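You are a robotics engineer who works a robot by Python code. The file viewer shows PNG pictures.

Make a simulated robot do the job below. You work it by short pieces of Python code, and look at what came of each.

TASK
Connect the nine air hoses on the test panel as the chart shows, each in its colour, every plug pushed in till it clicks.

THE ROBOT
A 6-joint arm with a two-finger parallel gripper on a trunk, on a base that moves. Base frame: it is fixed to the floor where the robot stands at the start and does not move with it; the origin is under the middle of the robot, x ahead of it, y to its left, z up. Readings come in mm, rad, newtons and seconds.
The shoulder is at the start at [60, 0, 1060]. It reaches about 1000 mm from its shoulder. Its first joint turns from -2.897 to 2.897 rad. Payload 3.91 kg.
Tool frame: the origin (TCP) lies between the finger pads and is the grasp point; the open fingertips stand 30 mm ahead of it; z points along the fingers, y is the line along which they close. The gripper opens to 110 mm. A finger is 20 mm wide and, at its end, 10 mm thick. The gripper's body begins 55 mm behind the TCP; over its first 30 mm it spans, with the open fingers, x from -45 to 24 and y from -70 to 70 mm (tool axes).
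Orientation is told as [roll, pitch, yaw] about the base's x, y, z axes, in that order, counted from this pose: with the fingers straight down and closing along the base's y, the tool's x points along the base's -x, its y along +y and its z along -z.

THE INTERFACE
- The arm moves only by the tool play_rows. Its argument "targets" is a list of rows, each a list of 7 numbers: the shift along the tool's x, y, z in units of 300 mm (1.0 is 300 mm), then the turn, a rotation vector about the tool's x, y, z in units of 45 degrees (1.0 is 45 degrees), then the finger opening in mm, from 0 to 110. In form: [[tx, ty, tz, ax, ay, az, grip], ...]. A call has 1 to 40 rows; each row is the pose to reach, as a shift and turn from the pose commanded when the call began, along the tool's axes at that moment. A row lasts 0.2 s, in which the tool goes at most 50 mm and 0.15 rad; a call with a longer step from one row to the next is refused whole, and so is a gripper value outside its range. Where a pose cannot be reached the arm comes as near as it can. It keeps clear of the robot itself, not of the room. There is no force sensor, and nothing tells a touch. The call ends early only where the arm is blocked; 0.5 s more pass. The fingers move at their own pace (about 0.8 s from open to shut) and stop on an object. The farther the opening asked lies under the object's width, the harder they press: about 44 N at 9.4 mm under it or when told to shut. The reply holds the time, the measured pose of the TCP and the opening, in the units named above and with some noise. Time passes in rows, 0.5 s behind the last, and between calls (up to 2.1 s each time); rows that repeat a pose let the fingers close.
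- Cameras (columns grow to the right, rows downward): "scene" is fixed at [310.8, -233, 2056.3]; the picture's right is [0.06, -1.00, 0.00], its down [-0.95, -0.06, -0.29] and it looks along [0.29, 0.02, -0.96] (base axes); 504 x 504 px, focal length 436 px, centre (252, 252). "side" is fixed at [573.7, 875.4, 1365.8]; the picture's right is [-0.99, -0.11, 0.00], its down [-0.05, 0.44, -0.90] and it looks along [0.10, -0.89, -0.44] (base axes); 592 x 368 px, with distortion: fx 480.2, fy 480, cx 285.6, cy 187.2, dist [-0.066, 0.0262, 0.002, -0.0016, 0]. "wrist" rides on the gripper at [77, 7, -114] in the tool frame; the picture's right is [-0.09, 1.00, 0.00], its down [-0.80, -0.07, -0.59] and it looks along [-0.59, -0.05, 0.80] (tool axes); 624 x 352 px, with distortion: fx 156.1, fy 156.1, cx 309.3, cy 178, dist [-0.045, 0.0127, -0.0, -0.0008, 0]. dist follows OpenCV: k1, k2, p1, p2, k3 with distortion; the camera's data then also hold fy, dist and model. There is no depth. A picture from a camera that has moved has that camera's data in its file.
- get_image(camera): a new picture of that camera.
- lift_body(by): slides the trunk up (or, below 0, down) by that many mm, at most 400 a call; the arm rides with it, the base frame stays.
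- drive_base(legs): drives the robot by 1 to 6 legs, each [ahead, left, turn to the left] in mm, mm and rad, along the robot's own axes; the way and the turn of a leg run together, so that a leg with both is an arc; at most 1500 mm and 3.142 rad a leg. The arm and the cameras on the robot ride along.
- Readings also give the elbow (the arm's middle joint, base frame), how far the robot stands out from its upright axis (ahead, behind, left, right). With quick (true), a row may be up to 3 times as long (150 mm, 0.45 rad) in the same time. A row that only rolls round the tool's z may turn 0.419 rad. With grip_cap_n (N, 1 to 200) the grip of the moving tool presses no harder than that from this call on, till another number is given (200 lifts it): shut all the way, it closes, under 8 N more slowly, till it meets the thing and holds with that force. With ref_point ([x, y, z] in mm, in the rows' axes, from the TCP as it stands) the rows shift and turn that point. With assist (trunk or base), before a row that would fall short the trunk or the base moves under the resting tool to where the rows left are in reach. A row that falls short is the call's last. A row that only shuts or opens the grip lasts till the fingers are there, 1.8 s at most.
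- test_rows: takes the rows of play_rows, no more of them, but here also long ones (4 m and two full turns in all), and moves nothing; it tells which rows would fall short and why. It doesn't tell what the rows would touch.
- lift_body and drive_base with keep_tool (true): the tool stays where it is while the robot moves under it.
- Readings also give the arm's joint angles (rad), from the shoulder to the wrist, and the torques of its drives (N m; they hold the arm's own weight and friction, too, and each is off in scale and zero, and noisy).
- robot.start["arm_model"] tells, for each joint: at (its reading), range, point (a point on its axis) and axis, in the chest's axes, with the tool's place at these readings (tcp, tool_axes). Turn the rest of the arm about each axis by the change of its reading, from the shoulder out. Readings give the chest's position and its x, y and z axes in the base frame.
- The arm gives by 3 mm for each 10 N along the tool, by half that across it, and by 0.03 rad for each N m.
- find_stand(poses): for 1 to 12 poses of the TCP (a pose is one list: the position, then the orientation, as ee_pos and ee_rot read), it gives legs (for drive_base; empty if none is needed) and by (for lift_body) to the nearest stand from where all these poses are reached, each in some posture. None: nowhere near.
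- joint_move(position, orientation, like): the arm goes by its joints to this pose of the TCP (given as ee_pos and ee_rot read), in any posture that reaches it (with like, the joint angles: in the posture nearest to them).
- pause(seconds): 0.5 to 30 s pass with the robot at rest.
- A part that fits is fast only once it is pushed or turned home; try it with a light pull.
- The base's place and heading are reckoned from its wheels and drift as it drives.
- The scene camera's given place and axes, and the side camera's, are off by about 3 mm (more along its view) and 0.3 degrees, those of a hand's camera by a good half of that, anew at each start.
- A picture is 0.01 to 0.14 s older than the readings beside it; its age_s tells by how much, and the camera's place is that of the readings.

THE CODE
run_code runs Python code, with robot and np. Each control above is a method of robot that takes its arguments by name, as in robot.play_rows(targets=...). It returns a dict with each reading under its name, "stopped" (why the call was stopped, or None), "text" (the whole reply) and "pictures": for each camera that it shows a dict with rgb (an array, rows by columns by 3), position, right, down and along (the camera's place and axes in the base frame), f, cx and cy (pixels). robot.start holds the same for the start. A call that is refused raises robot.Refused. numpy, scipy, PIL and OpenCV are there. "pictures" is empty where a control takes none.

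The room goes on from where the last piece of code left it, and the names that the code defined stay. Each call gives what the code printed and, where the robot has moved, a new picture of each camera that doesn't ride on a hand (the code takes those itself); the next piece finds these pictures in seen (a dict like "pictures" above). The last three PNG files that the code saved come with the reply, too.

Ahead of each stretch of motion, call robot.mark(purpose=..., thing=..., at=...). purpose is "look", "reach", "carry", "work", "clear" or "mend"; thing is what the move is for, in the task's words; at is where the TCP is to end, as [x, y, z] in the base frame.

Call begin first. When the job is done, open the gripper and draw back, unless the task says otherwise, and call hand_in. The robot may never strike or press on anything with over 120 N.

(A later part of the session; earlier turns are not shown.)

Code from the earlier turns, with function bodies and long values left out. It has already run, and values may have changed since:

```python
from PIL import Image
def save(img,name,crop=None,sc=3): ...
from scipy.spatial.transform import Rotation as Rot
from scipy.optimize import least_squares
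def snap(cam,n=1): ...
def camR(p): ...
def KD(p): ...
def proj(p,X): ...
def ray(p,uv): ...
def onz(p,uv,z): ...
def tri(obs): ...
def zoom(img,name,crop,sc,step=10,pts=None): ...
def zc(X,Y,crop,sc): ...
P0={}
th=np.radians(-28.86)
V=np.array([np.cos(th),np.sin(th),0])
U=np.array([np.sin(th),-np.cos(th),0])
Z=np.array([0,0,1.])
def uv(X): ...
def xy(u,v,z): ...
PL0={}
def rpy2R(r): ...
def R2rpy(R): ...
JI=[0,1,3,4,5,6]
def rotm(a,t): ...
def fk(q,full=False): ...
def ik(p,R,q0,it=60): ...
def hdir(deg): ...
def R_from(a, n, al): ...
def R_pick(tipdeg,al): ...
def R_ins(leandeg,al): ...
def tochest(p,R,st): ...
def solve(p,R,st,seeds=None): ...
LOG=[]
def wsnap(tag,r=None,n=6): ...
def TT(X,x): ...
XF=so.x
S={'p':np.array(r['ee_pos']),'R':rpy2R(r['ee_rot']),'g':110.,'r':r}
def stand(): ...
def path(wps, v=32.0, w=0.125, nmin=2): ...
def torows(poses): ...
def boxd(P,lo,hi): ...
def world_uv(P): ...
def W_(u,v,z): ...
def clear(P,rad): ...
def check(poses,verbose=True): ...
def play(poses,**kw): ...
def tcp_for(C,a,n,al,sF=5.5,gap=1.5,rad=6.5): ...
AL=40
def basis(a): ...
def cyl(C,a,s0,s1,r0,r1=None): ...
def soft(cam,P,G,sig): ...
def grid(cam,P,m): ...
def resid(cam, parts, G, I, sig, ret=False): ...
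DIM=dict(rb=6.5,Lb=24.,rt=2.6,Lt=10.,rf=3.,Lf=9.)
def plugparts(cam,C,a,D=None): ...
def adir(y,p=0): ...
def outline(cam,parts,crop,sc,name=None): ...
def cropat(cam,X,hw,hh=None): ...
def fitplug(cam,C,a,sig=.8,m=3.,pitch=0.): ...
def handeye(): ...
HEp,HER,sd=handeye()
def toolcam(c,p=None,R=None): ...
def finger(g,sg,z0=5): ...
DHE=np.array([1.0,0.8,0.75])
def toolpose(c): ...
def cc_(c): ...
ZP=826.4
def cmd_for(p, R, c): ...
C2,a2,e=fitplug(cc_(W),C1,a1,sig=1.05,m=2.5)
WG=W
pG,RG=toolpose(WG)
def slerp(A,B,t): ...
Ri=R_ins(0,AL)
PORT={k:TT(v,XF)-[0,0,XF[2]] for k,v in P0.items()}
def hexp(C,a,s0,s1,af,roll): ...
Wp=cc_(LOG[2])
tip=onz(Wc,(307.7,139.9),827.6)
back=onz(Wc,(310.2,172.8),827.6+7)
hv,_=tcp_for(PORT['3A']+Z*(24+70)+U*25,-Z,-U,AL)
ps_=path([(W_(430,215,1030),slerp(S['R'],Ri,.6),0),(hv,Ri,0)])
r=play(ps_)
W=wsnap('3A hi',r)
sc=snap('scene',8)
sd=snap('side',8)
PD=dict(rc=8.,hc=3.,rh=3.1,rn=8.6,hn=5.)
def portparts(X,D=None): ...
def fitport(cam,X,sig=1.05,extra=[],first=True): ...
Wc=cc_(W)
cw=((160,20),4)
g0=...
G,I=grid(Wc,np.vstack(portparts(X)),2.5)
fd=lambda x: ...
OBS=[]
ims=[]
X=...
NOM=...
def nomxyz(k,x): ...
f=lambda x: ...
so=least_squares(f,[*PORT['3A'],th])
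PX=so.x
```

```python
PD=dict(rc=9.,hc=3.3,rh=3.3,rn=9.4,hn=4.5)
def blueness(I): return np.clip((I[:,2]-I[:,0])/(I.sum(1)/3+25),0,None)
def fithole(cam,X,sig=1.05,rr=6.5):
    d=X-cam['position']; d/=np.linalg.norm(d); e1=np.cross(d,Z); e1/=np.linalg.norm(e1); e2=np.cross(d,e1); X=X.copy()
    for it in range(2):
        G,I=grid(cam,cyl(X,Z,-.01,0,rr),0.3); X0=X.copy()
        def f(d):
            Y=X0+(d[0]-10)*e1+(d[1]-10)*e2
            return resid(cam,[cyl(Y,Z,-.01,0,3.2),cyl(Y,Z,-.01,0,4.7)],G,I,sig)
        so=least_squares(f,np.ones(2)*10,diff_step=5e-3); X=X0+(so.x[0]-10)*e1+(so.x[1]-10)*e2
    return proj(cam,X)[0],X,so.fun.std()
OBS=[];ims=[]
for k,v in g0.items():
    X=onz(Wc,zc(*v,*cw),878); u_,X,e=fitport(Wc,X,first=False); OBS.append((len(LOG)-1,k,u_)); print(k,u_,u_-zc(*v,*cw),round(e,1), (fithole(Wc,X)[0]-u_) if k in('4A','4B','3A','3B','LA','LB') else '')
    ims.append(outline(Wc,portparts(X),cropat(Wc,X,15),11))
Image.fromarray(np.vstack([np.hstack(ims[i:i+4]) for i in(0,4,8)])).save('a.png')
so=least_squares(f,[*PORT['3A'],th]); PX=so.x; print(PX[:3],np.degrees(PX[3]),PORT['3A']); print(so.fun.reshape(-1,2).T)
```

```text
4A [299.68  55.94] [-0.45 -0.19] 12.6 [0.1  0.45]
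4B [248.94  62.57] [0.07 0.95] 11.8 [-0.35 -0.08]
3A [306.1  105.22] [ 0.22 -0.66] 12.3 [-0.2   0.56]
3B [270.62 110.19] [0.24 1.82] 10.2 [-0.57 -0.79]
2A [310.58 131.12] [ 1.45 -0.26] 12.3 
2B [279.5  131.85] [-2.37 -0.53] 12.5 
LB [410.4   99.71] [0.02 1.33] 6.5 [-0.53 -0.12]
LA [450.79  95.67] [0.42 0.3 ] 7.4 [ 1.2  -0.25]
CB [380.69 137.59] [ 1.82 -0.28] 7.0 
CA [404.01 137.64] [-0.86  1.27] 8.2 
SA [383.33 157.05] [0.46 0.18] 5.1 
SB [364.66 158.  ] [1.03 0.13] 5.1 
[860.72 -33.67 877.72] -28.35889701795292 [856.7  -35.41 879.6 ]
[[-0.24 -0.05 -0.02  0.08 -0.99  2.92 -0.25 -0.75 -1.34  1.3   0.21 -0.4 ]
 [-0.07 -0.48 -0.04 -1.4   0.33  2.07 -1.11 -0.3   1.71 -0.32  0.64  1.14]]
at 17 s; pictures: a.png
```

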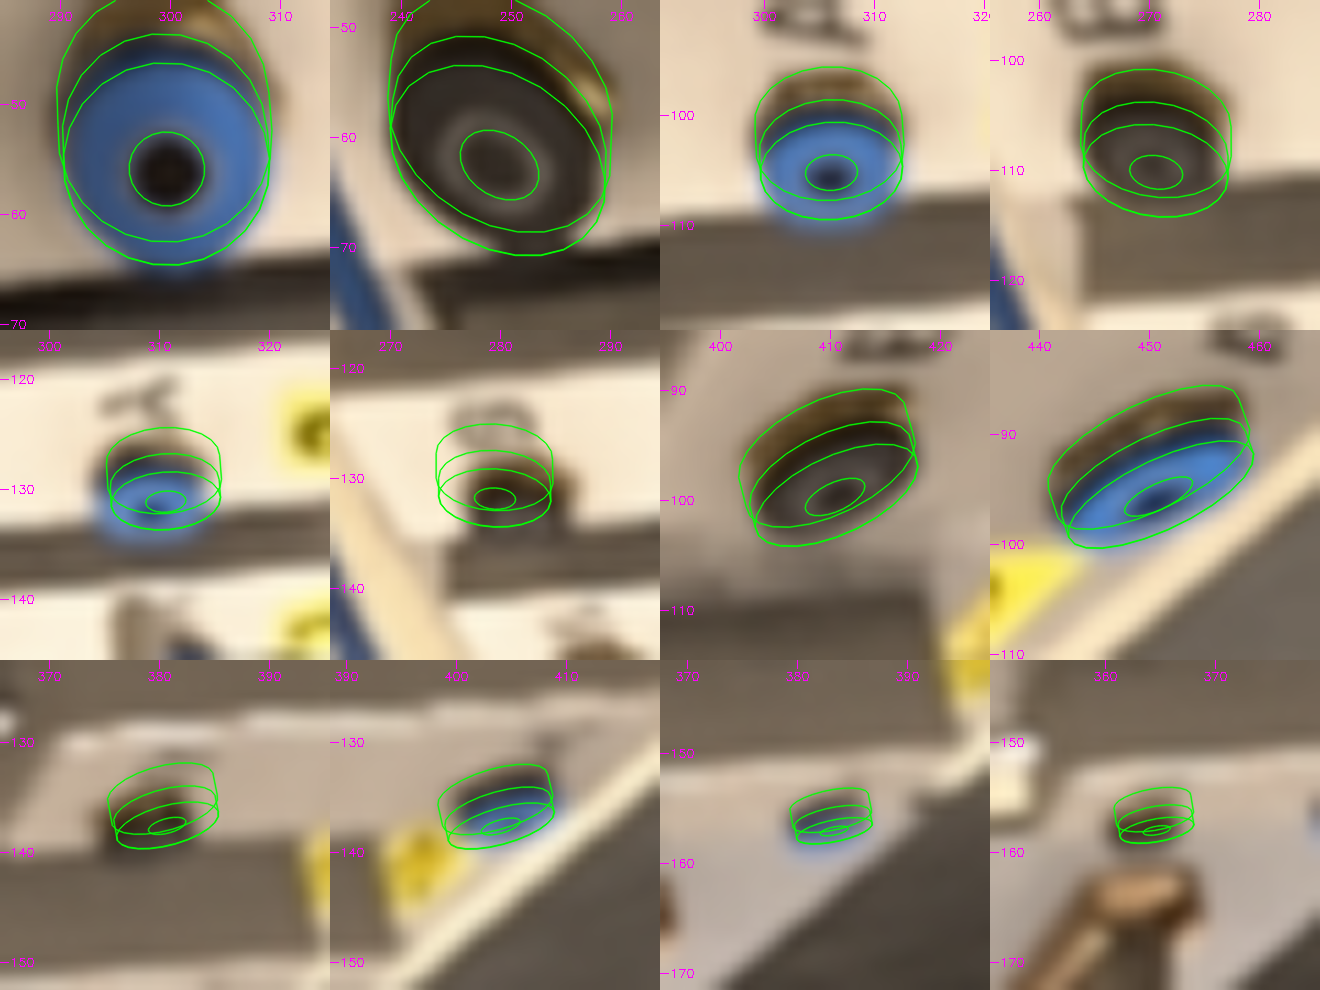

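```python
iW=len(LOG)-1
OBS=[(iW,k,np.array(v)) for k,v in {'4A':(299.8,56.4),'4B':(248.6,62.5),'3A':(305.9,105.8),'3B':(270.05,109.4),'LB':(409.9,99.6),'LA':(450.3,96.0),'2A':(309.2,131.8),'CA':(404.8,137.2)}.items()]
so=least_squares(f,[*PORT['3A'],th]); PX=so.x; print(PX[:3],np.degrees(PX[3])); print(so.fun.reshape(-1,2).T)
# the plug in the hand, tool frame
H={'a':RG.T@adir(np.arctan2(a2[1],a2[0])),'C':RG.T@(C2+[0,0,0.6]-pG)}; H['a'][1]=0; H['a']/=np.linalg.norm(H['a']); H['C'][1]=0
DIM.update(rb=6.8,Lb=24.5,rt=2.8,Lt=10.8,rf=2.8,Lf=10)
def tcam(c): return toolcam(c,HEp+DHE)
ims=[outline(tcam(c),plugparts(tcam(c),H['C'],H['a']),(288,130,332,190),11) for c in LOG[3:]]
def ins_pose(Pt,lean,gap):
    # tool pose that puts the held plug upright with its tip `gap` above point Pt
    a=H['a']; y=np.array([0,1.,0]); y=y-a*(y@a); y/=np.linalg.norm(y); Bt=np.stack([a,y,np.cross(a,y)],1)
    yw=R_ins(lean,40)[:,1]; Bw=np.stack([-Z,yw,np.cross(-Z,yw)],1); R=Bw@Bt.T
    tip=H['C']+a*(DIM['Lb']/2+DIM['Lt'])
    return Pt+Z*gap-R@tip,R
pi_,Ri_=ins_pose(nomxyz('3A',PX),0,8); pc,Rc=cmd_for(pi_,Ri_,W)
ps_=path([(pc+Z*22,Rc,0),(pc,Rc,0)],v=22); check(ps_)
r=play(ps_); W=wsnap('3A hover',r); pt,Rt_=toolpose(W); print('true-goal',pt-pi_,Rot.from_matrix(Rt_@Ri_.T).as_rotvec()*1000)
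ims.append(outline(tcam(W),plugparts(tcam(W),H['C'],H['a']),(288,130,332,190),11))
Image.fromarray(np.hstack(ims)).save('a.png')
zoom(W['rgb'],'b.png',(230,70,390,190),8,pts=proj(cc_(W),[nomxyz(k,PX) for k in NOM]))
sd=snap('side',8); zoom(sd['rgb'],'c.png',cropat(sd,PORT['3A']+Z*30,35),12)
```

```text
[860.76 -34.09 878.8 ] -28.533054219263132
[[-0.38 -0.01  0.03  0.37  0.21 -0.36  0.16  0.27]
 [-0.04 -0.04 -0.12 -0.17 -0.29  0.18  0.1   0.66]]
rows 5 clear (73.8, 'hand', 'valves', 4) jointmargin 0.86 maxdq 0.03 min|q5| 1.06 q [-0.19  0.96  1.13  0.81  1.06 -1.79]
t 18.3 stop None err [ 0.34 -1.66  0.29] mrad [-4.  0.  1.] grip 14.1 chest z 1060.0
true-goal [-1.98  1.78  1.39] [-0.53 -3.2  -3.87]
at 18 s; pictures: scene, side, a.png, b.png, c.png
```

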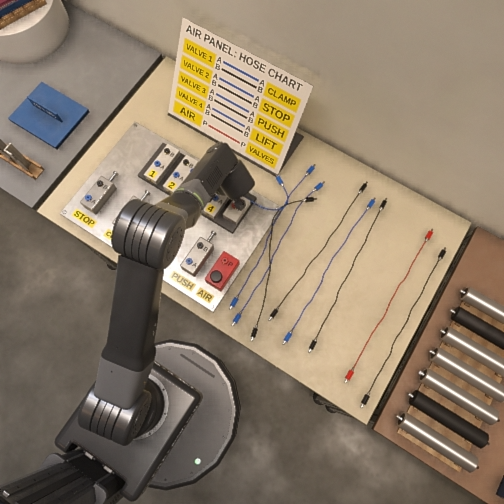

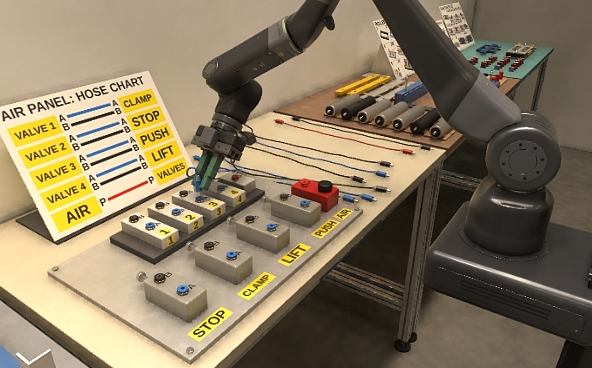

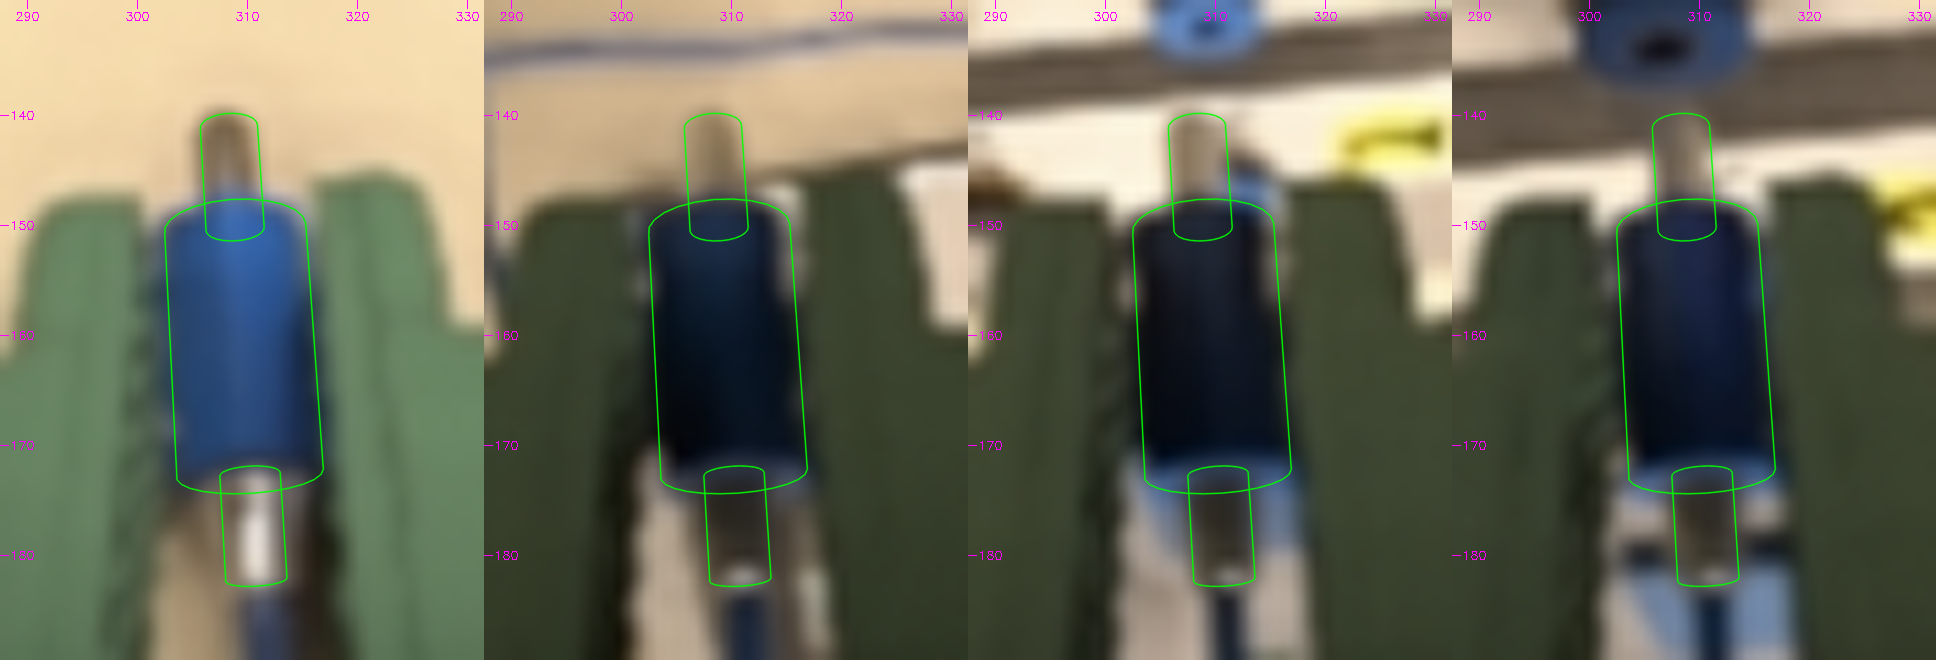

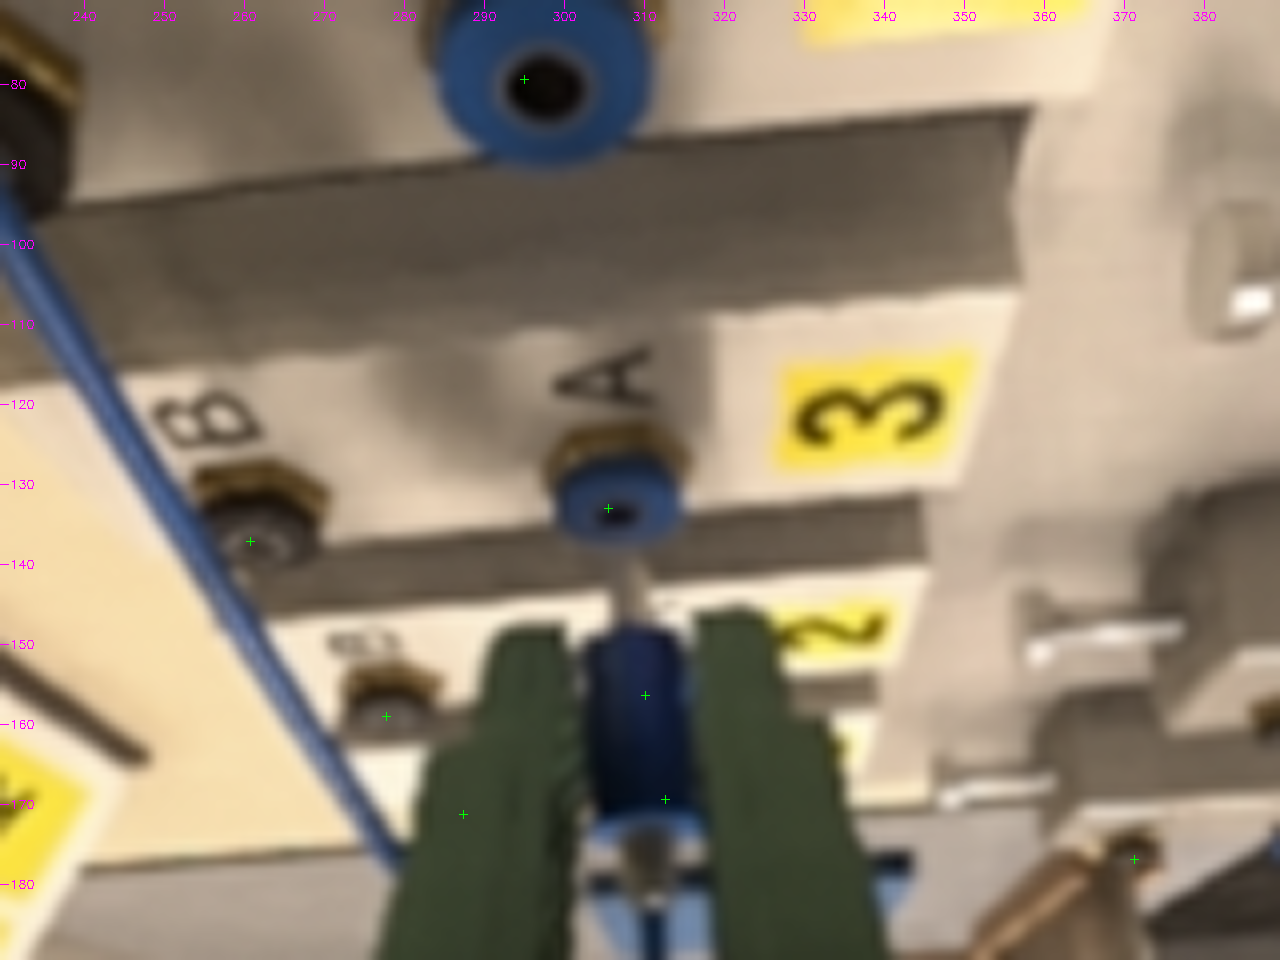

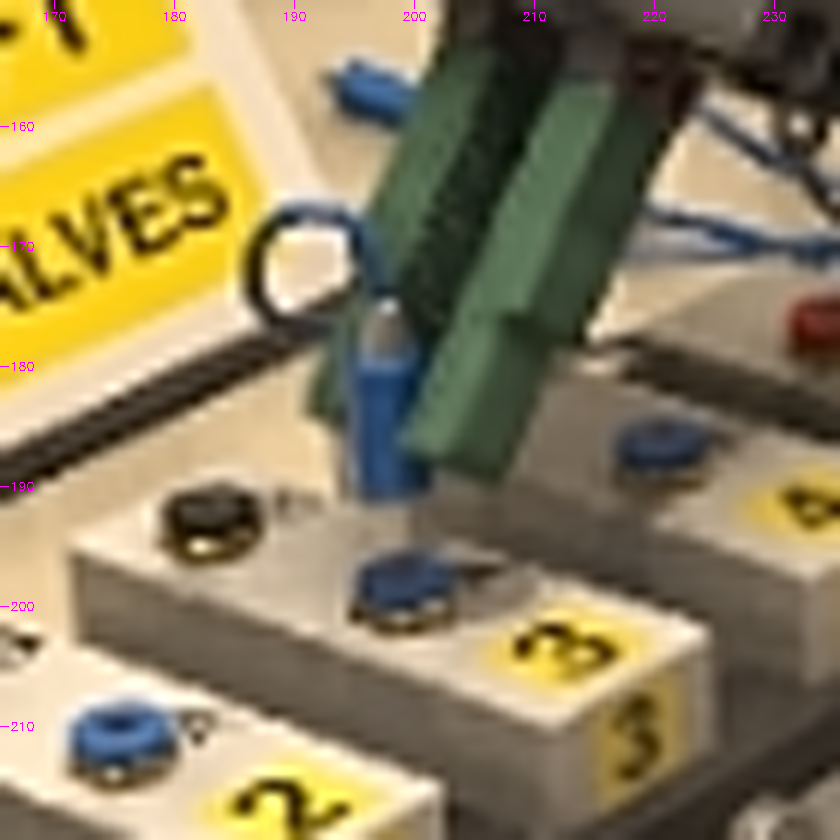

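```python
def fithand(c,H0,m=2.5,sig=1.05,free_s=True):
    tc=tcam(c); a=H0['a']; h=DIM['Lb']/2
    def parts(x):
        C=H0['C']+np.array([0,x[0]-10,0])+a*(x[1]-10); return [cyl(C,a,-h,h,DIM['rb']),cyl(C,a,h,h+DIM['Lt'],DIM['rt'])]
    G,I=grid(tc,cyl(H0['C'],a,h+4.5,h+DIM['Lt'],DIM['rt']),m)
    so=least_squares(lambda x:resid(tc,parts(x),G,I,sig),[10.,10.],diff_step=5e-3)
    return so.x-10,so.fun.std()
for c in LOG[3:]: print(c['tag'],fithand(c,H))
H['C']=H['C']+[0,fithand(LOG[3],H)[0][0],0]
def locate(c,obs,show=True):
    # shift of the panel as this picture sees it (with a weak prior on the camera's turn)
    c=cc_(c)
    def camx(x):
        q=dict(c); R=Rot.from_rotvec(x[3:]/1000).as_matrix()@camR(c); q.update(right=R[:,0],down=R[:,1],along=R[:,2]); return q
    def g(x): return np.concatenate([(proj(camx(x),nomxyz(k,PX)+x[:3])[0]-u_)/sg for k,(u_,sg) in obs.items()]+[x[:3]/3.,x[3:]/3.5])
    so=least_squares(g,np.zeros(6)); cov=np.linalg.inv(so.jac.T@so.jac)
    if show: print('shift',so.x,'res',so.fun[:-6].round(1))
    return so.x,camx(so.x),cov
def holes(c,keys,sh=np.zeros(3)):
    c=cc_(c); out={}; ims=[]
    for k in keys:
        u_,X,e=fithole(c,nomxyz(k,PX)+sh); out[k]=(u_,0.2 if k[1]=='A' else 0.3)
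        ims.append(outline(c,[cyl(X,Z,-.01,0,3.2),cyl(X,Z,-.01,0,9)],cropat(c,X,16),9))
    return out,np.hstack(ims)
ob,im=holes(W,['4A','3A','3B','2B','LB'],-1.3*V); Image.fromarray(im).save('a.png'); print(ob)
def offset(c,ob,key):
    x,q,cov=locate(c,ob); Rq=camR(q)@HER.T; pq=q['position']-Rq@(HEp+DHE)
    tip=pq+Rq@(H['C']+H['a']*(DIM['Lb']/2+DIM['Lt'])); d=nomxyz(key,PX)+x[:3]-tip
    print('port - tip: u %.2f v %.2f z %.2f'%(d@U,d@V,d[2]),'tilt',np.degrees([(Rq@H['a'])@U,(Rq@H['a'])@V])); return d
d=offset(W,{k:ob[k] for k in('4A','3A')},'3A'); d=offset(W,ob,'3A')
```

```text
X_r closed (array([-0.48, -0.  ]), np.float64(4.867098864880729))
carry1 (array([-1.45,  0.54]), np.float64(4.6307395672222444))
3A hi (array([3.37, 1.89]), np.float64(12.146951882460238))
3A hover (array([-0.19,  0.2 ]), np.float64(10.04595069891751))
{'4A': (array([297.83,  80.72]), 0.2), '3A': (array([305.7 , 133.85]), 0.2), '3B': (array([262.66, 137.99]), 0.3), '2B': (array([278.34, 159.8 ]), 0.3), 'LB': (array([440.42, 124.9 ]), 0.3)}
shift [-1.57  2.07  0.13 -1.16  0.31 11.47] res [-1.8  0.3  3.  -0.5]
port - tip: u -0.43 v 1.27 z -9.11 tilt [0.   0.19]
shift [-1.87  0.92  1.83  5.02  2.09  2.04] res [-2.3 -0.7  6.1  0.1 -2.6  0.4  0.8 -0.4 -1.8  1.5]
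port - tip: u 1.01 v 0.47 z -8.08 tilt [-0.26 -0.07]
at 18 s; pictures: a.png
```

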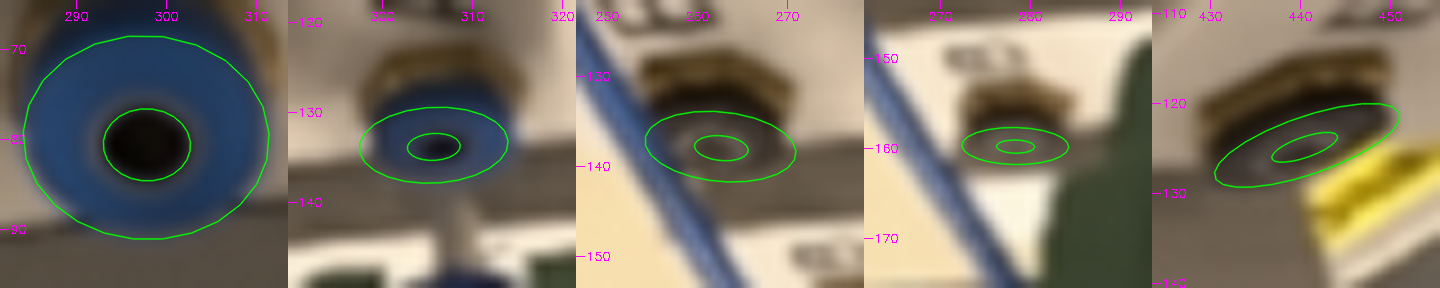

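```python
def resid0(cam,parts,G,I,sig,bg=True):
    rem=np.ones(len(G)); cols=[]; g=(G-G.mean(0))/10
    for P in parts:
        al=soft(cam,P,G,sig)*rem; rem=rem-al; cols.append(al)
    cols+=[rem]+([rem*g[:,0],rem*g[:,1]] if bg else [])
    A=np.stack(cols,1); co=np.linalg.solve(A.T@A+1e-3*np.eye(A.shape[1]),A.T@I)
    return (I-A@co).ravel()
def fithole(cam,X,sig=1.05,rr=6.3,ring=False):
    d=X-cam['position']; d/=np.linalg.norm(d); e1=np.cross(d,Z); e1/=np.linalg.norm(e1); e2=np.cross(d,e1); X=X.copy()
    for it in range(3):
        G,I=grid(cam,cyl(X,Z,-.01,0,rr),0.2); X0=X.copy()
        def f(d):
            Y=X0+(d[0]-10)*e1+(d[1]-10)*e2
            return resid0(cam,[cyl(Y,Z,-.01,0,3.1)]+([cyl(Y,Z,-.01,0,4.5)] if ring else []),G,I,sig,bg=False)
        so=least_squares(f,np.ones(2)*10,diff_step=5e-3); X=X0+(so.x[0]-10)*e1+(so.x[1]-10)*e2
    return proj(cam,X)[0],X,so.fun.std()
def holes(c,keys,sh=np.zeros(3)):
    c=cc_(c); out={}; ims=[]
    for k in keys:
        u_,X,e=fithole(c,nomxyz(k,PX)+sh,ring=k[1]!='A'); out[k]=(u_,0.2 if k[1]=='A' else 0.35)
        ims.append(outline(c,[cyl(X,Z,-.01,0,3.2),cyl(X,Z,-.01,0,8.6)],cropat(c,X,16),9))
    return out,np.hstack(ims)
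ob,im=holes(W,['4A','3A','3B','2B','LB'],np.array([-1.5,1,0])); print(ob)
d=offset(W,{k:ob[k] for k in('4A','3A')},'3A'); d=offset(W,ob,'3A')
ob2,im2=holes(LOG[-2],['4A','3A','3B','4B','2A','LB','LA']); print(ob2); locate(LOG[-2],ob2)
Image.fromarray(np.vstack([np.pad(im,((0,0),(0,im2.shape[1]-im.shape[1]),(0,0))),im2])).save('a.png')
```

```text
{'4A': (array([297.79,  80.77]), 0.2), '3A': (array([306.33, 133.95]), 0.2), '3B': (array([261.63, 138.14]), 0.35), '2B': (array([278.  , 160.49]), 0.35), 'LB': (array([439.6 , 126.06]), 0.35)}
shift [-1.51  1.6   0.58 -0.9   0.22  6.76] res [-1.1  0.2  1.8 -0.3]
port - tip: u -0.05 v 0.84 z -8.71 tilt [-0.01  0.19]
shift [-2.2   0.83  1.64  1.05  1.86  6.16] res [-1.3 -0.5  2.1  1.1  0.   0.2  0.7 -1.6 -0.5  0.4]
port - tip: u 1.02 v 0.70 z -7.76 tilt [-0.06  0.05]
{'4A': (array([299.47,  56.41]), 0.2), '3A': (array([306.01, 105.86]), 0.2), '3B': (array([270.21, 109.61]), 0.35), '4B': (array([248.57,  62.53]), 0.35), '2A': (array([309.39, 132.28]), 0.2), 'LB': (array([410.72,  99.79]), 0.35), 'LA': (array([450.64,  96.27]), 0.2)}
shift [-0.52 -0.61  0.87 -0.42  0.67 -0.11] res [ 0.1 -0.1  0.   0.4  0.4 -0.2 -0.6  0.1  0.3 -0.3 -0.2 -0.8 -0.   0.4]
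at 18 s; pictures: none, as the robot has not moved
```

```python
robot.mark(purpose='work',thing='blue hose plug into VALVE 3 A',at=(S['p']-Z*20).round().tolist())
pH=S['p']+0.5*U+0.5*V; RH=S['R']; tq0=np.array(S['r']['joint torques'])
r=play([(pH-Z*4,RH,0),(pH-Z*9,RH,0),(pH-Z*13.5,RH,0)]); print(r['joint torques'],tq0)
W=wsnap('3A in5',r); ob,im=holes(W,['4A','3B','2B','LB'],np.array([-1.5,1,1])); d=offset(W,ob,'3A')
outline(tcam(W),plugparts(tcam(W),H['C'],H['a']),(280,120,340,190),12,'a.png')
sd=snap('side',8); zoom(sd['rgb'],'c.png',cropat(sd,PORT['3A']+Z*20,25),14)
```

```text
t 19.2 stop None err [-0.46 -0.68  1.79] mrad [-1.  1.  4.] grip 14.1 chest z 1060.1
[0.12, -32.79, -0.07, -8.83, -0.17, -0.11, 0.0] [  0.16 -35.29  -0.04  -9.52  -0.06   0.22   0.01]
shift [-1.55 -0.3   2.19  0.27  0.48  5.97] res [-0.5  0.2  0.3 -1.2  1.2  0.9  0.2 -0.1]
port - tip: u 0.10 v -0.29 z 4.57 tilt [-0.26  0.04]
at 19 s; pictures: scene, side, a.png, c.png
```

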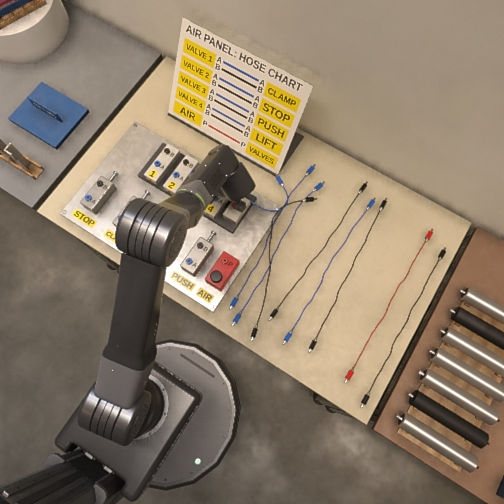

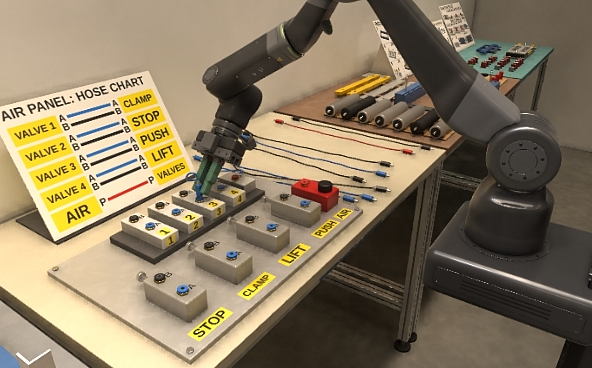

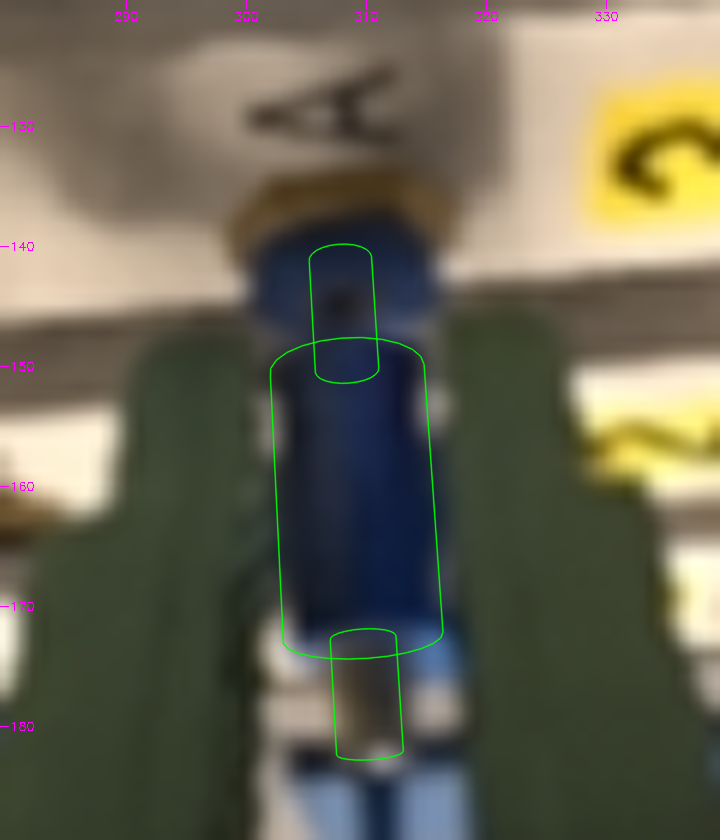

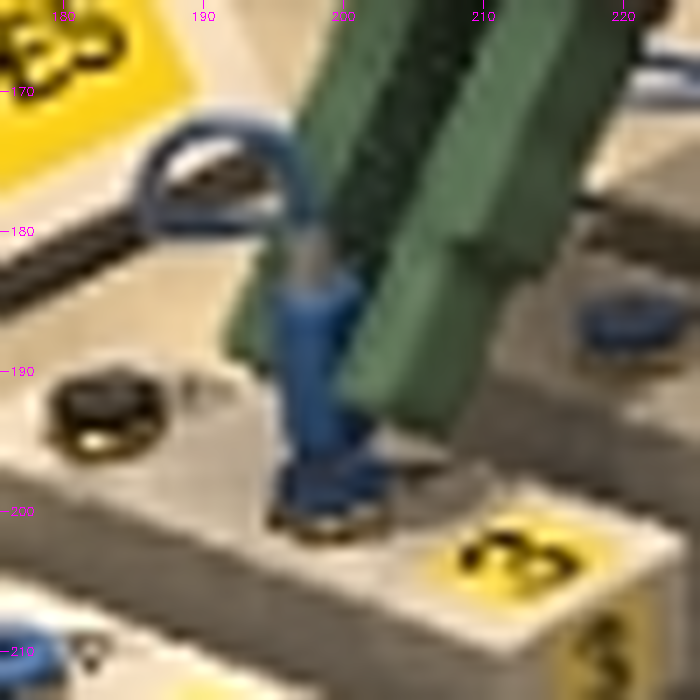

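```python
def force(r,tq0):
    q=np.array(r['joint angles'])[JI]; pp,RR,ps,ax=fk(q,True); tip=pp+RR@H['C']
    J=np.cross(ax,tip-ps)/1000; dt=(np.array(r['joint torques'])-tq0)[JI]
    Jz=J[1:3,2]; return -(Jz@dt[1:3])/(Jz@Jz)
r=play([(pH-Z*17,RH,0),(pH-Z*20.5,RH,0),(pH-Z*23.5,RH,0)]); print(r['joint torques'],force(r,tq0))
W=wsnap('3A home',r); ob,im=holes(W,['4A','3B','LB'],np.array([-1.5,0,2])); d=offset(W,ob,'3A')
outline(tcam(W),plugparts(tcam(W),H['C'],H['a']),(280,120,340,190),12,'a.png')
sd=snap('side',8); zoom(sd['rgb'],'c.png',cropat(sd,PORT['3A']+Z*20,25),14)
```

```text
t 20.0 stop None err [-0.36 -1.58  5.99] mrad [ 5. -3.  5.] grip 14.1 chest z 1059.7
[0.1, -23.67, -0.05, -5.34, -0.82, -0.85, -0.14] 18.01747297497338
shift [  4.3    2.68  -1.8   -0.59 -14.52  -7.68] res [ 1.  -1.3 -1.6  4.8 -1.4 -1.1]
port - tip: u -5.43 v -1.09 z 5.20 tilt [-0.91  0.86]
at 20 s; pictures: scene, side, a.png, c.png
```

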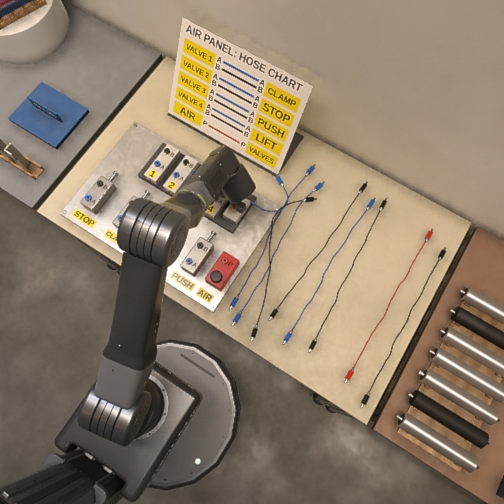

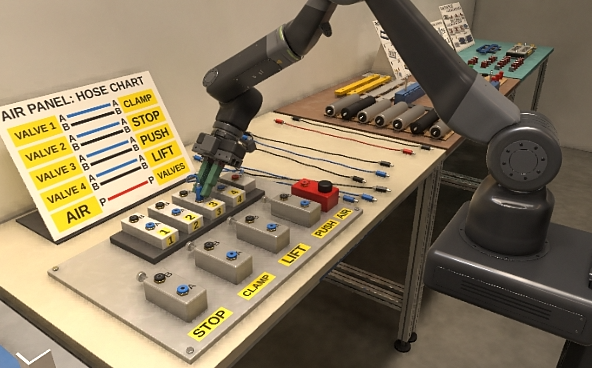

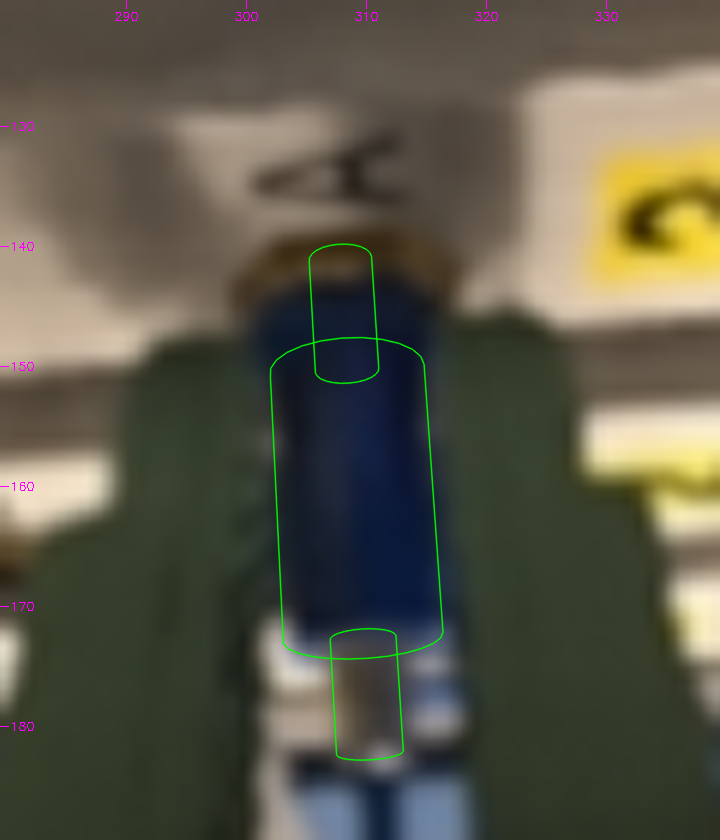

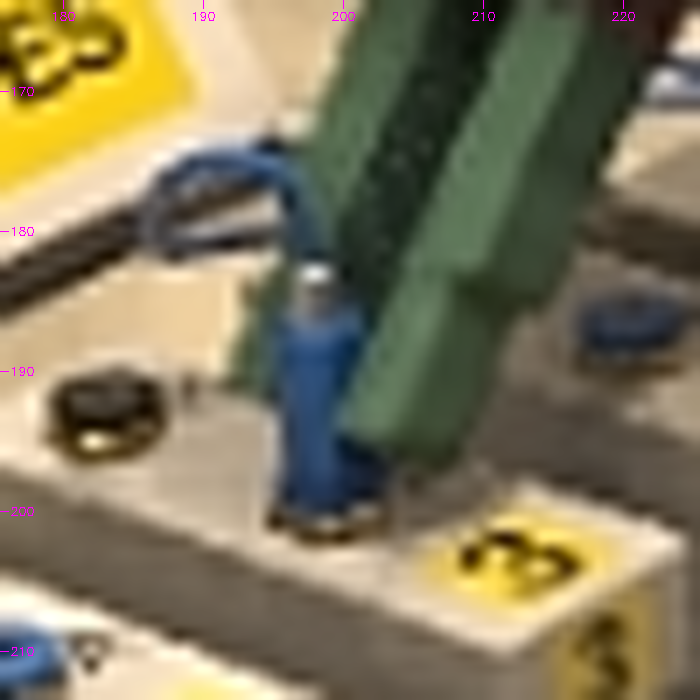

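```python
r=play([(pH-Z*19.5,RH,0),(pH-Z*16,RH,0)]); print(r['joint torques'],force(r,tq0))
W=wsnap('3A pull',r)
outline(tcam(W),plugparts(tcam(W),H['C'],H['a']),(280,120,340,190),12,'a.png')
sd=snap('side',8); zoom(sd['rgb'],'c.png',cropat(sd,PORT['3A']+Z*20,25),14)
```

```text
t 20.6 stop None err [-0.06 -1.38 -1.31] mrad [-3.  6.  4.] grip 14.1 chest z 1058.8
[-0.74, -38.62, -0.03, -10.43, 0.53, -0.05, -0.02] -4.982862163606956
at 21 s; pictures: scene, side, a.png, c.png
```

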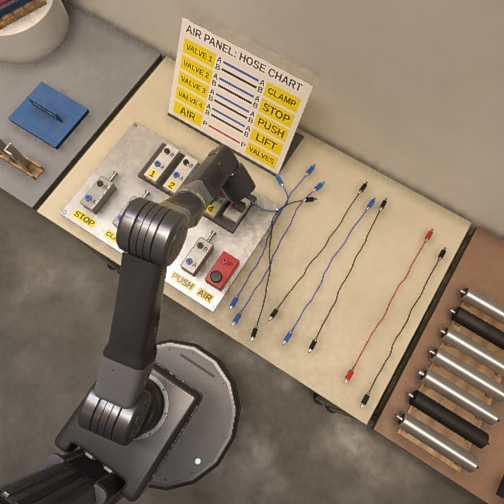

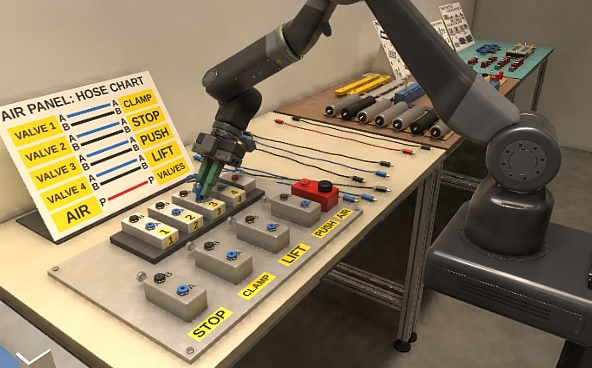

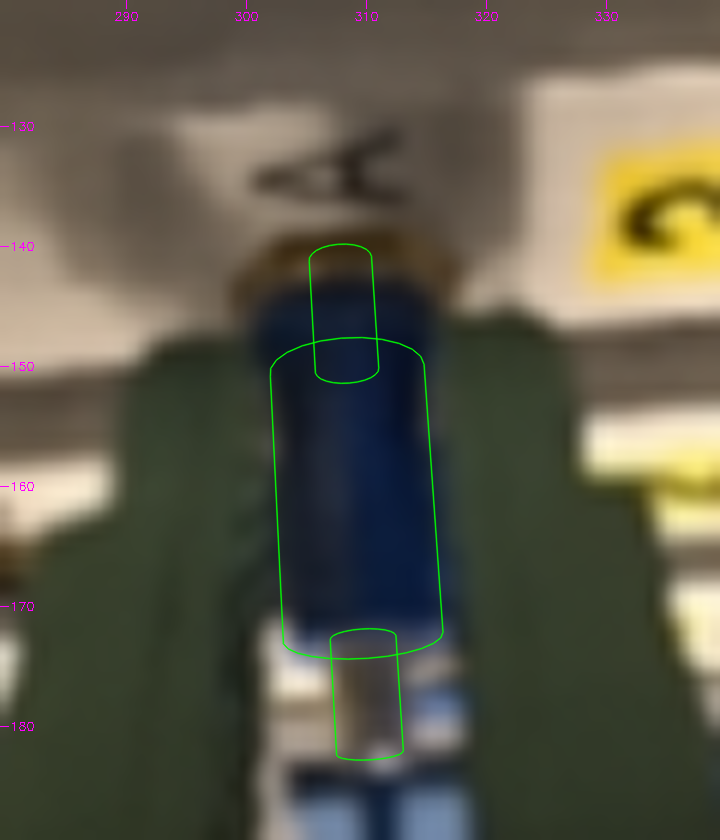

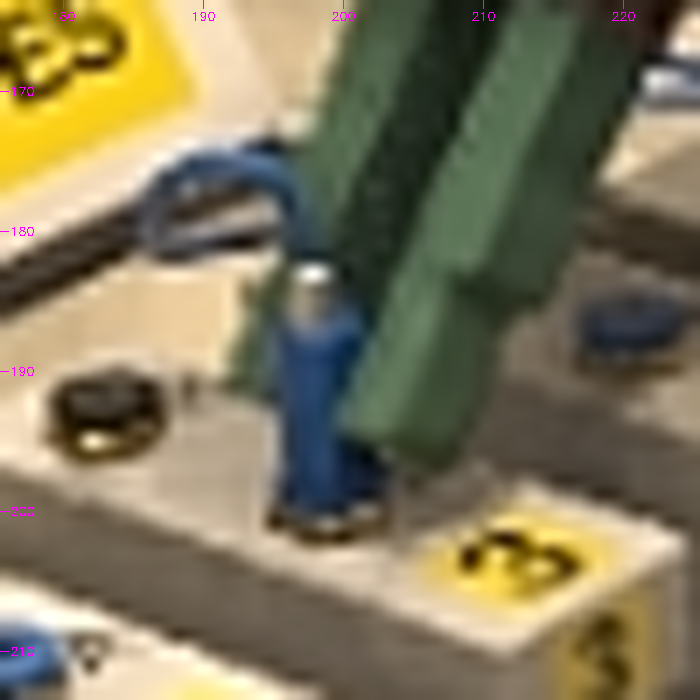

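```python
r=play([(pH-Z*13.8,RH,0)]); print(r['joint torques'],force(r,tq0))
W=wsnap('3A pull2',r)
outline(tcam(W),plugparts(tcam(W),H['C'],H['a']),(280,120,340,190),12,'a.png')
sd=snap('side',8); zoom(sd['rgb'],'c.png',cropat(sd,PORT['3A']+Z*20,25),14)
```

```text
t 21.0 stop None err [ 0.04 -1.18 -3.41] mrad [-8.  8.  2.] grip 14.1 chest z 1058.9
[-1.33, -43.05, -0.03, -12.0, 1.19, 0.26, -0.02] -11.824431820804108
at 21 s; pictures: scene, side, a.png, c.png
```

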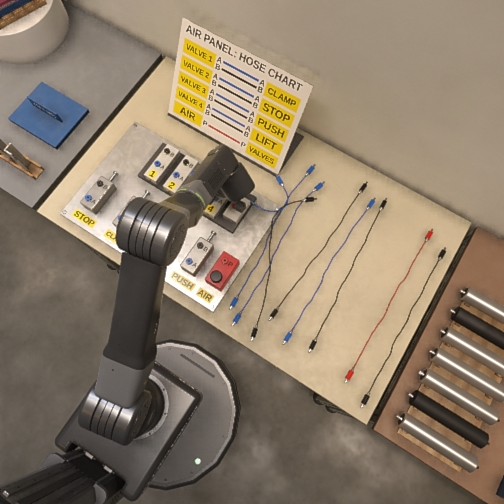

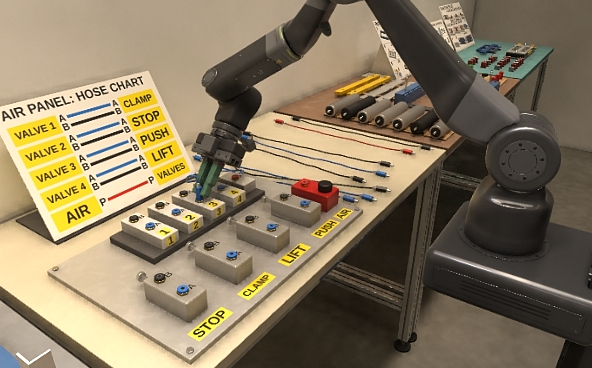

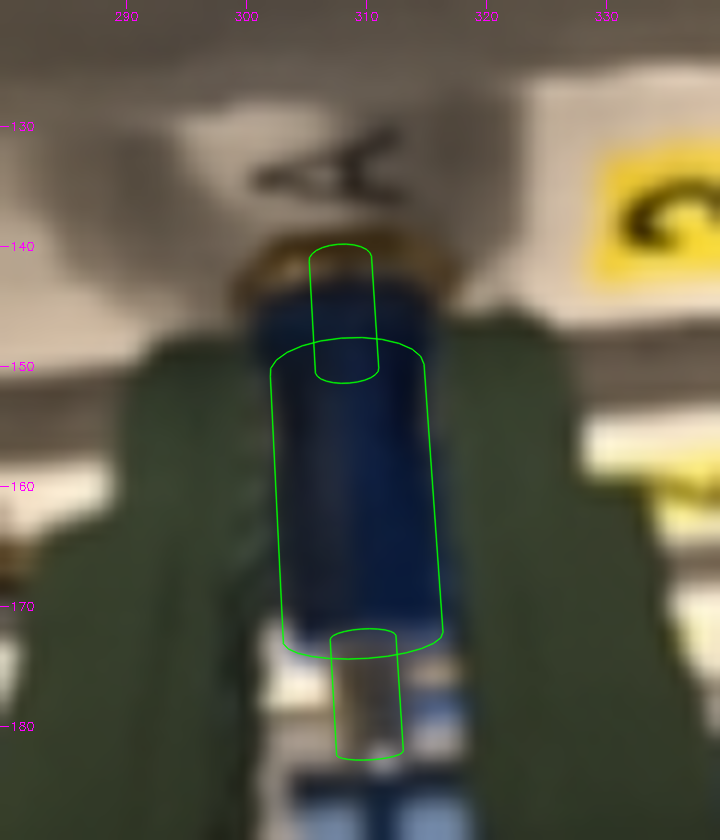

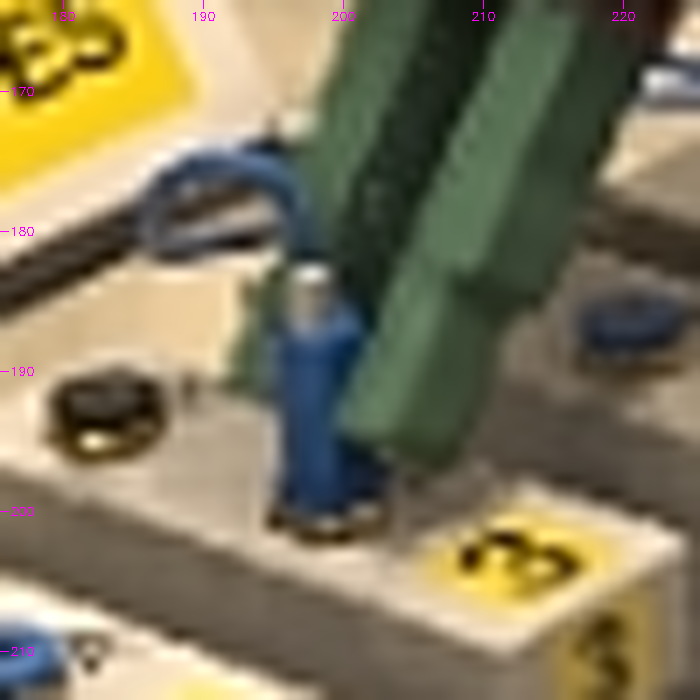

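```python
PX[:3]+=[-0.8,0.2,0.8]
src=np.array([PL0[k] for k in('X_r','k3n','b3n','rn','k4n','rf','k4f')]+[P0[k] for k in('3A','4A','LB','1A')])[:,:2]
dst=np.array([(705.9,-599.2),(423.8,-400.3),(440.9,-329.4),(350.6,-502.9),(289.1,-545.8),(771,-739.3),(713.7,-776.6)]+[nomxyz(k,PX)[:2] for k in('3A','4A','LB','1A')])
AF=np.linalg.lstsq(np.c_[src,np.ones(len(src))],dst,rcond=None)[0]; print((np.c_[src,np.ones(len(src))]@AF-dst).round(1).T)
def s2o(X): return np.r_[np.r_[X[:2],1]@AF,X[2]]
def sceneplug(sc,px,deg,z=826.5,name='a.png'):
    C,a,e=fitplug(sc,onz(sc,px,z),hdir(deg),sig=.6,m=2.)
    if name: outline(sc,plugparts(sc,C,a),cropat(sc,C,25),12,name)
    print('scene plug uv',uv(C),'dir %.1f'%np.degrees(np.arctan2(a@V,a@U)),'e %.1f'%e)
    return s2o(C),rotm(Z,XF[3])@a
def release(pN):
    R=S['R']
    return [(pN,R,32.)]
def retreat_wp(d=45,up=25):
    R=S['R']; return (S['p']-R[:,2]*d+Z*up,R,32.)
sc=snap('scene',6)
C1,a1=sceneplug(sc,(254.3,331.8),-78)
pg,Rg=tcp_for(C1,a1,-Z,AL,gap=1.8)
robot.mark(purpose='clear',thing='blue hose plug in VALVE 3 A',at=retreat_wp()[0].round().tolist())
r=play([(pH-Z*17.5,RH,10.),(pH-Z*17.5,RH,32.),(pH-Z*17.5,RH,32.)][1:]); 
pre=pg+Z*55-a1*15
w0=retreat_wp()
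ps_=path([w0,(W_(430,110,1030),slerp(S['R'],Rg,.45),32),(pre+Z*45,slerp(S['R'],Rg,.97),32),(pre,Rg,32)]); check(ps_); print(robot.test_rows(targets=torows(ps_))['text'])
```

```text
[[-1.4  0.7  0.3 -0.8  0.3  0.4  0.6  0.4 -0.5 -0.5  0.4]
 [-0.1 -0.3 -0.3  0.5 -0.1 -1.   1.   0.1 -0.3 -0.1  0.4]]
scene plug uv [616.24 -65.31 826.5 ] dir -75.3 e 9.8
t 21.9 stop None err [-0.06 -0.08 -1.21] mrad [-0. -1.  1.] grip 32.0 chest z 1059.1
rows 21 clear (58.9, 'hand', 'air', 20) jointmargin 0.48 maxdq 0.15 min|q5| 1.07 q [ 0.09  0.97  1.54 -0.26  1.48 -0.2 ]
every row is in reach
at 22 s; pictures: scene, side, a.png
```

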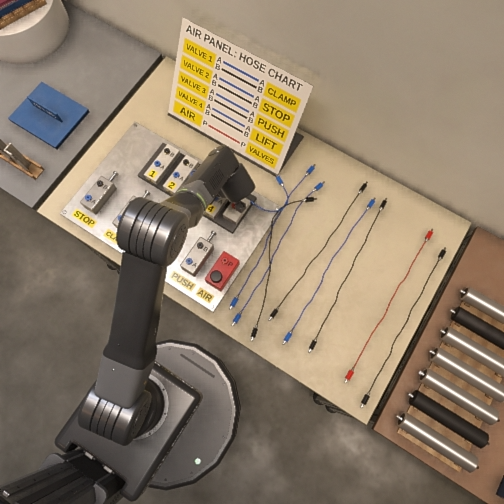

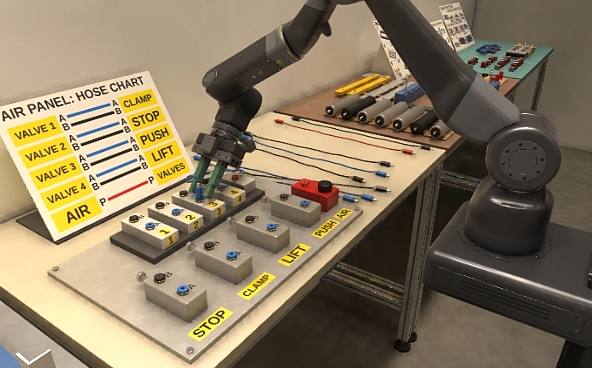

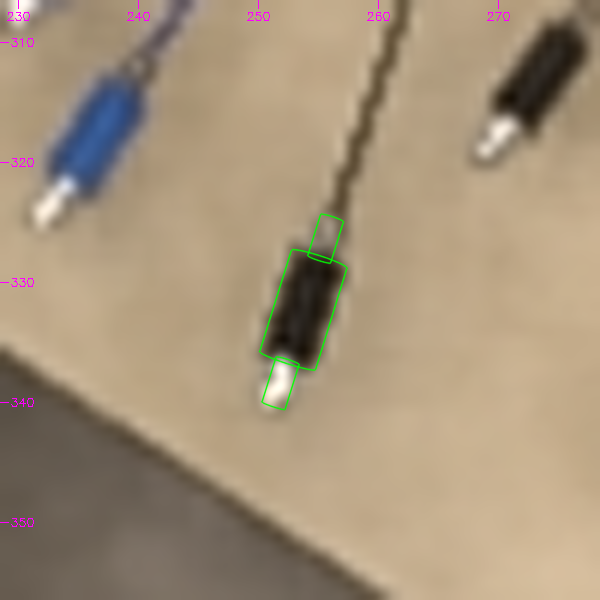

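```python
check(ps_+[(pg,Rg,32)])
robot.mark(purpose='reach',thing='black hose, first plug',at=pg.round().tolist())
r=play(ps_); W=wsnap('k1n pre',r)
def wristplug(W,C,a,name='a.png',z=None):
    c=cc_(W); C=C.copy(); C[2]=ZP if z is None else z
    C2,a2,e=fitplug(c,C,a,sig=1.05,m=2.5)
    print('wrist plug',world_uv(C2)[0],'moved',C2-C,'dir %.1f (was %.1f)'%(np.degrees(np.arctan2(a2@V,a2@U)),np.degrees(np.arctan2(a@V,a@U))),'e %.1f'%e)
    if name: outline(c,plugparts(c,C2,a2),cropat(c,C2,60,45),8,name)
    pt,Rt_=toolpose(W); print('cam-cmd',pt-S['p'],'ee-cmd',np.array(S['r']['ee_pos'])-S['p'])
    return C2,a2
C2,a2=wristplug(W,C1,a1)
sd=snap('side',6); zoom(sd['rgb'],'c.png',(140,130,400,240),5)
```

```text
rows 22 clear (30.8, 'hand', 'table', 21) jointmargin 0.48 maxdq 0.15 min|q5| 1.07 q [ 0.1   1.07  1.57 -0.28  1.36 -0.17]
t 27.1 stop None err [ 1.55 -0.97  0.56] mrad [ 2. -1.  1.] grip 32.0 chest z 1059.1
wrist plug [614.07 -64.59 824.4 ] moved [0.08 2.9  0.  ] dir -76.7 (was -75.1) e 8.0
cam-cmd [0.99 0.71 1.67] ee-cmd [ 1.55 -0.97  0.56]
at 27 s; pictures: scene, side, a.png, c.png
```

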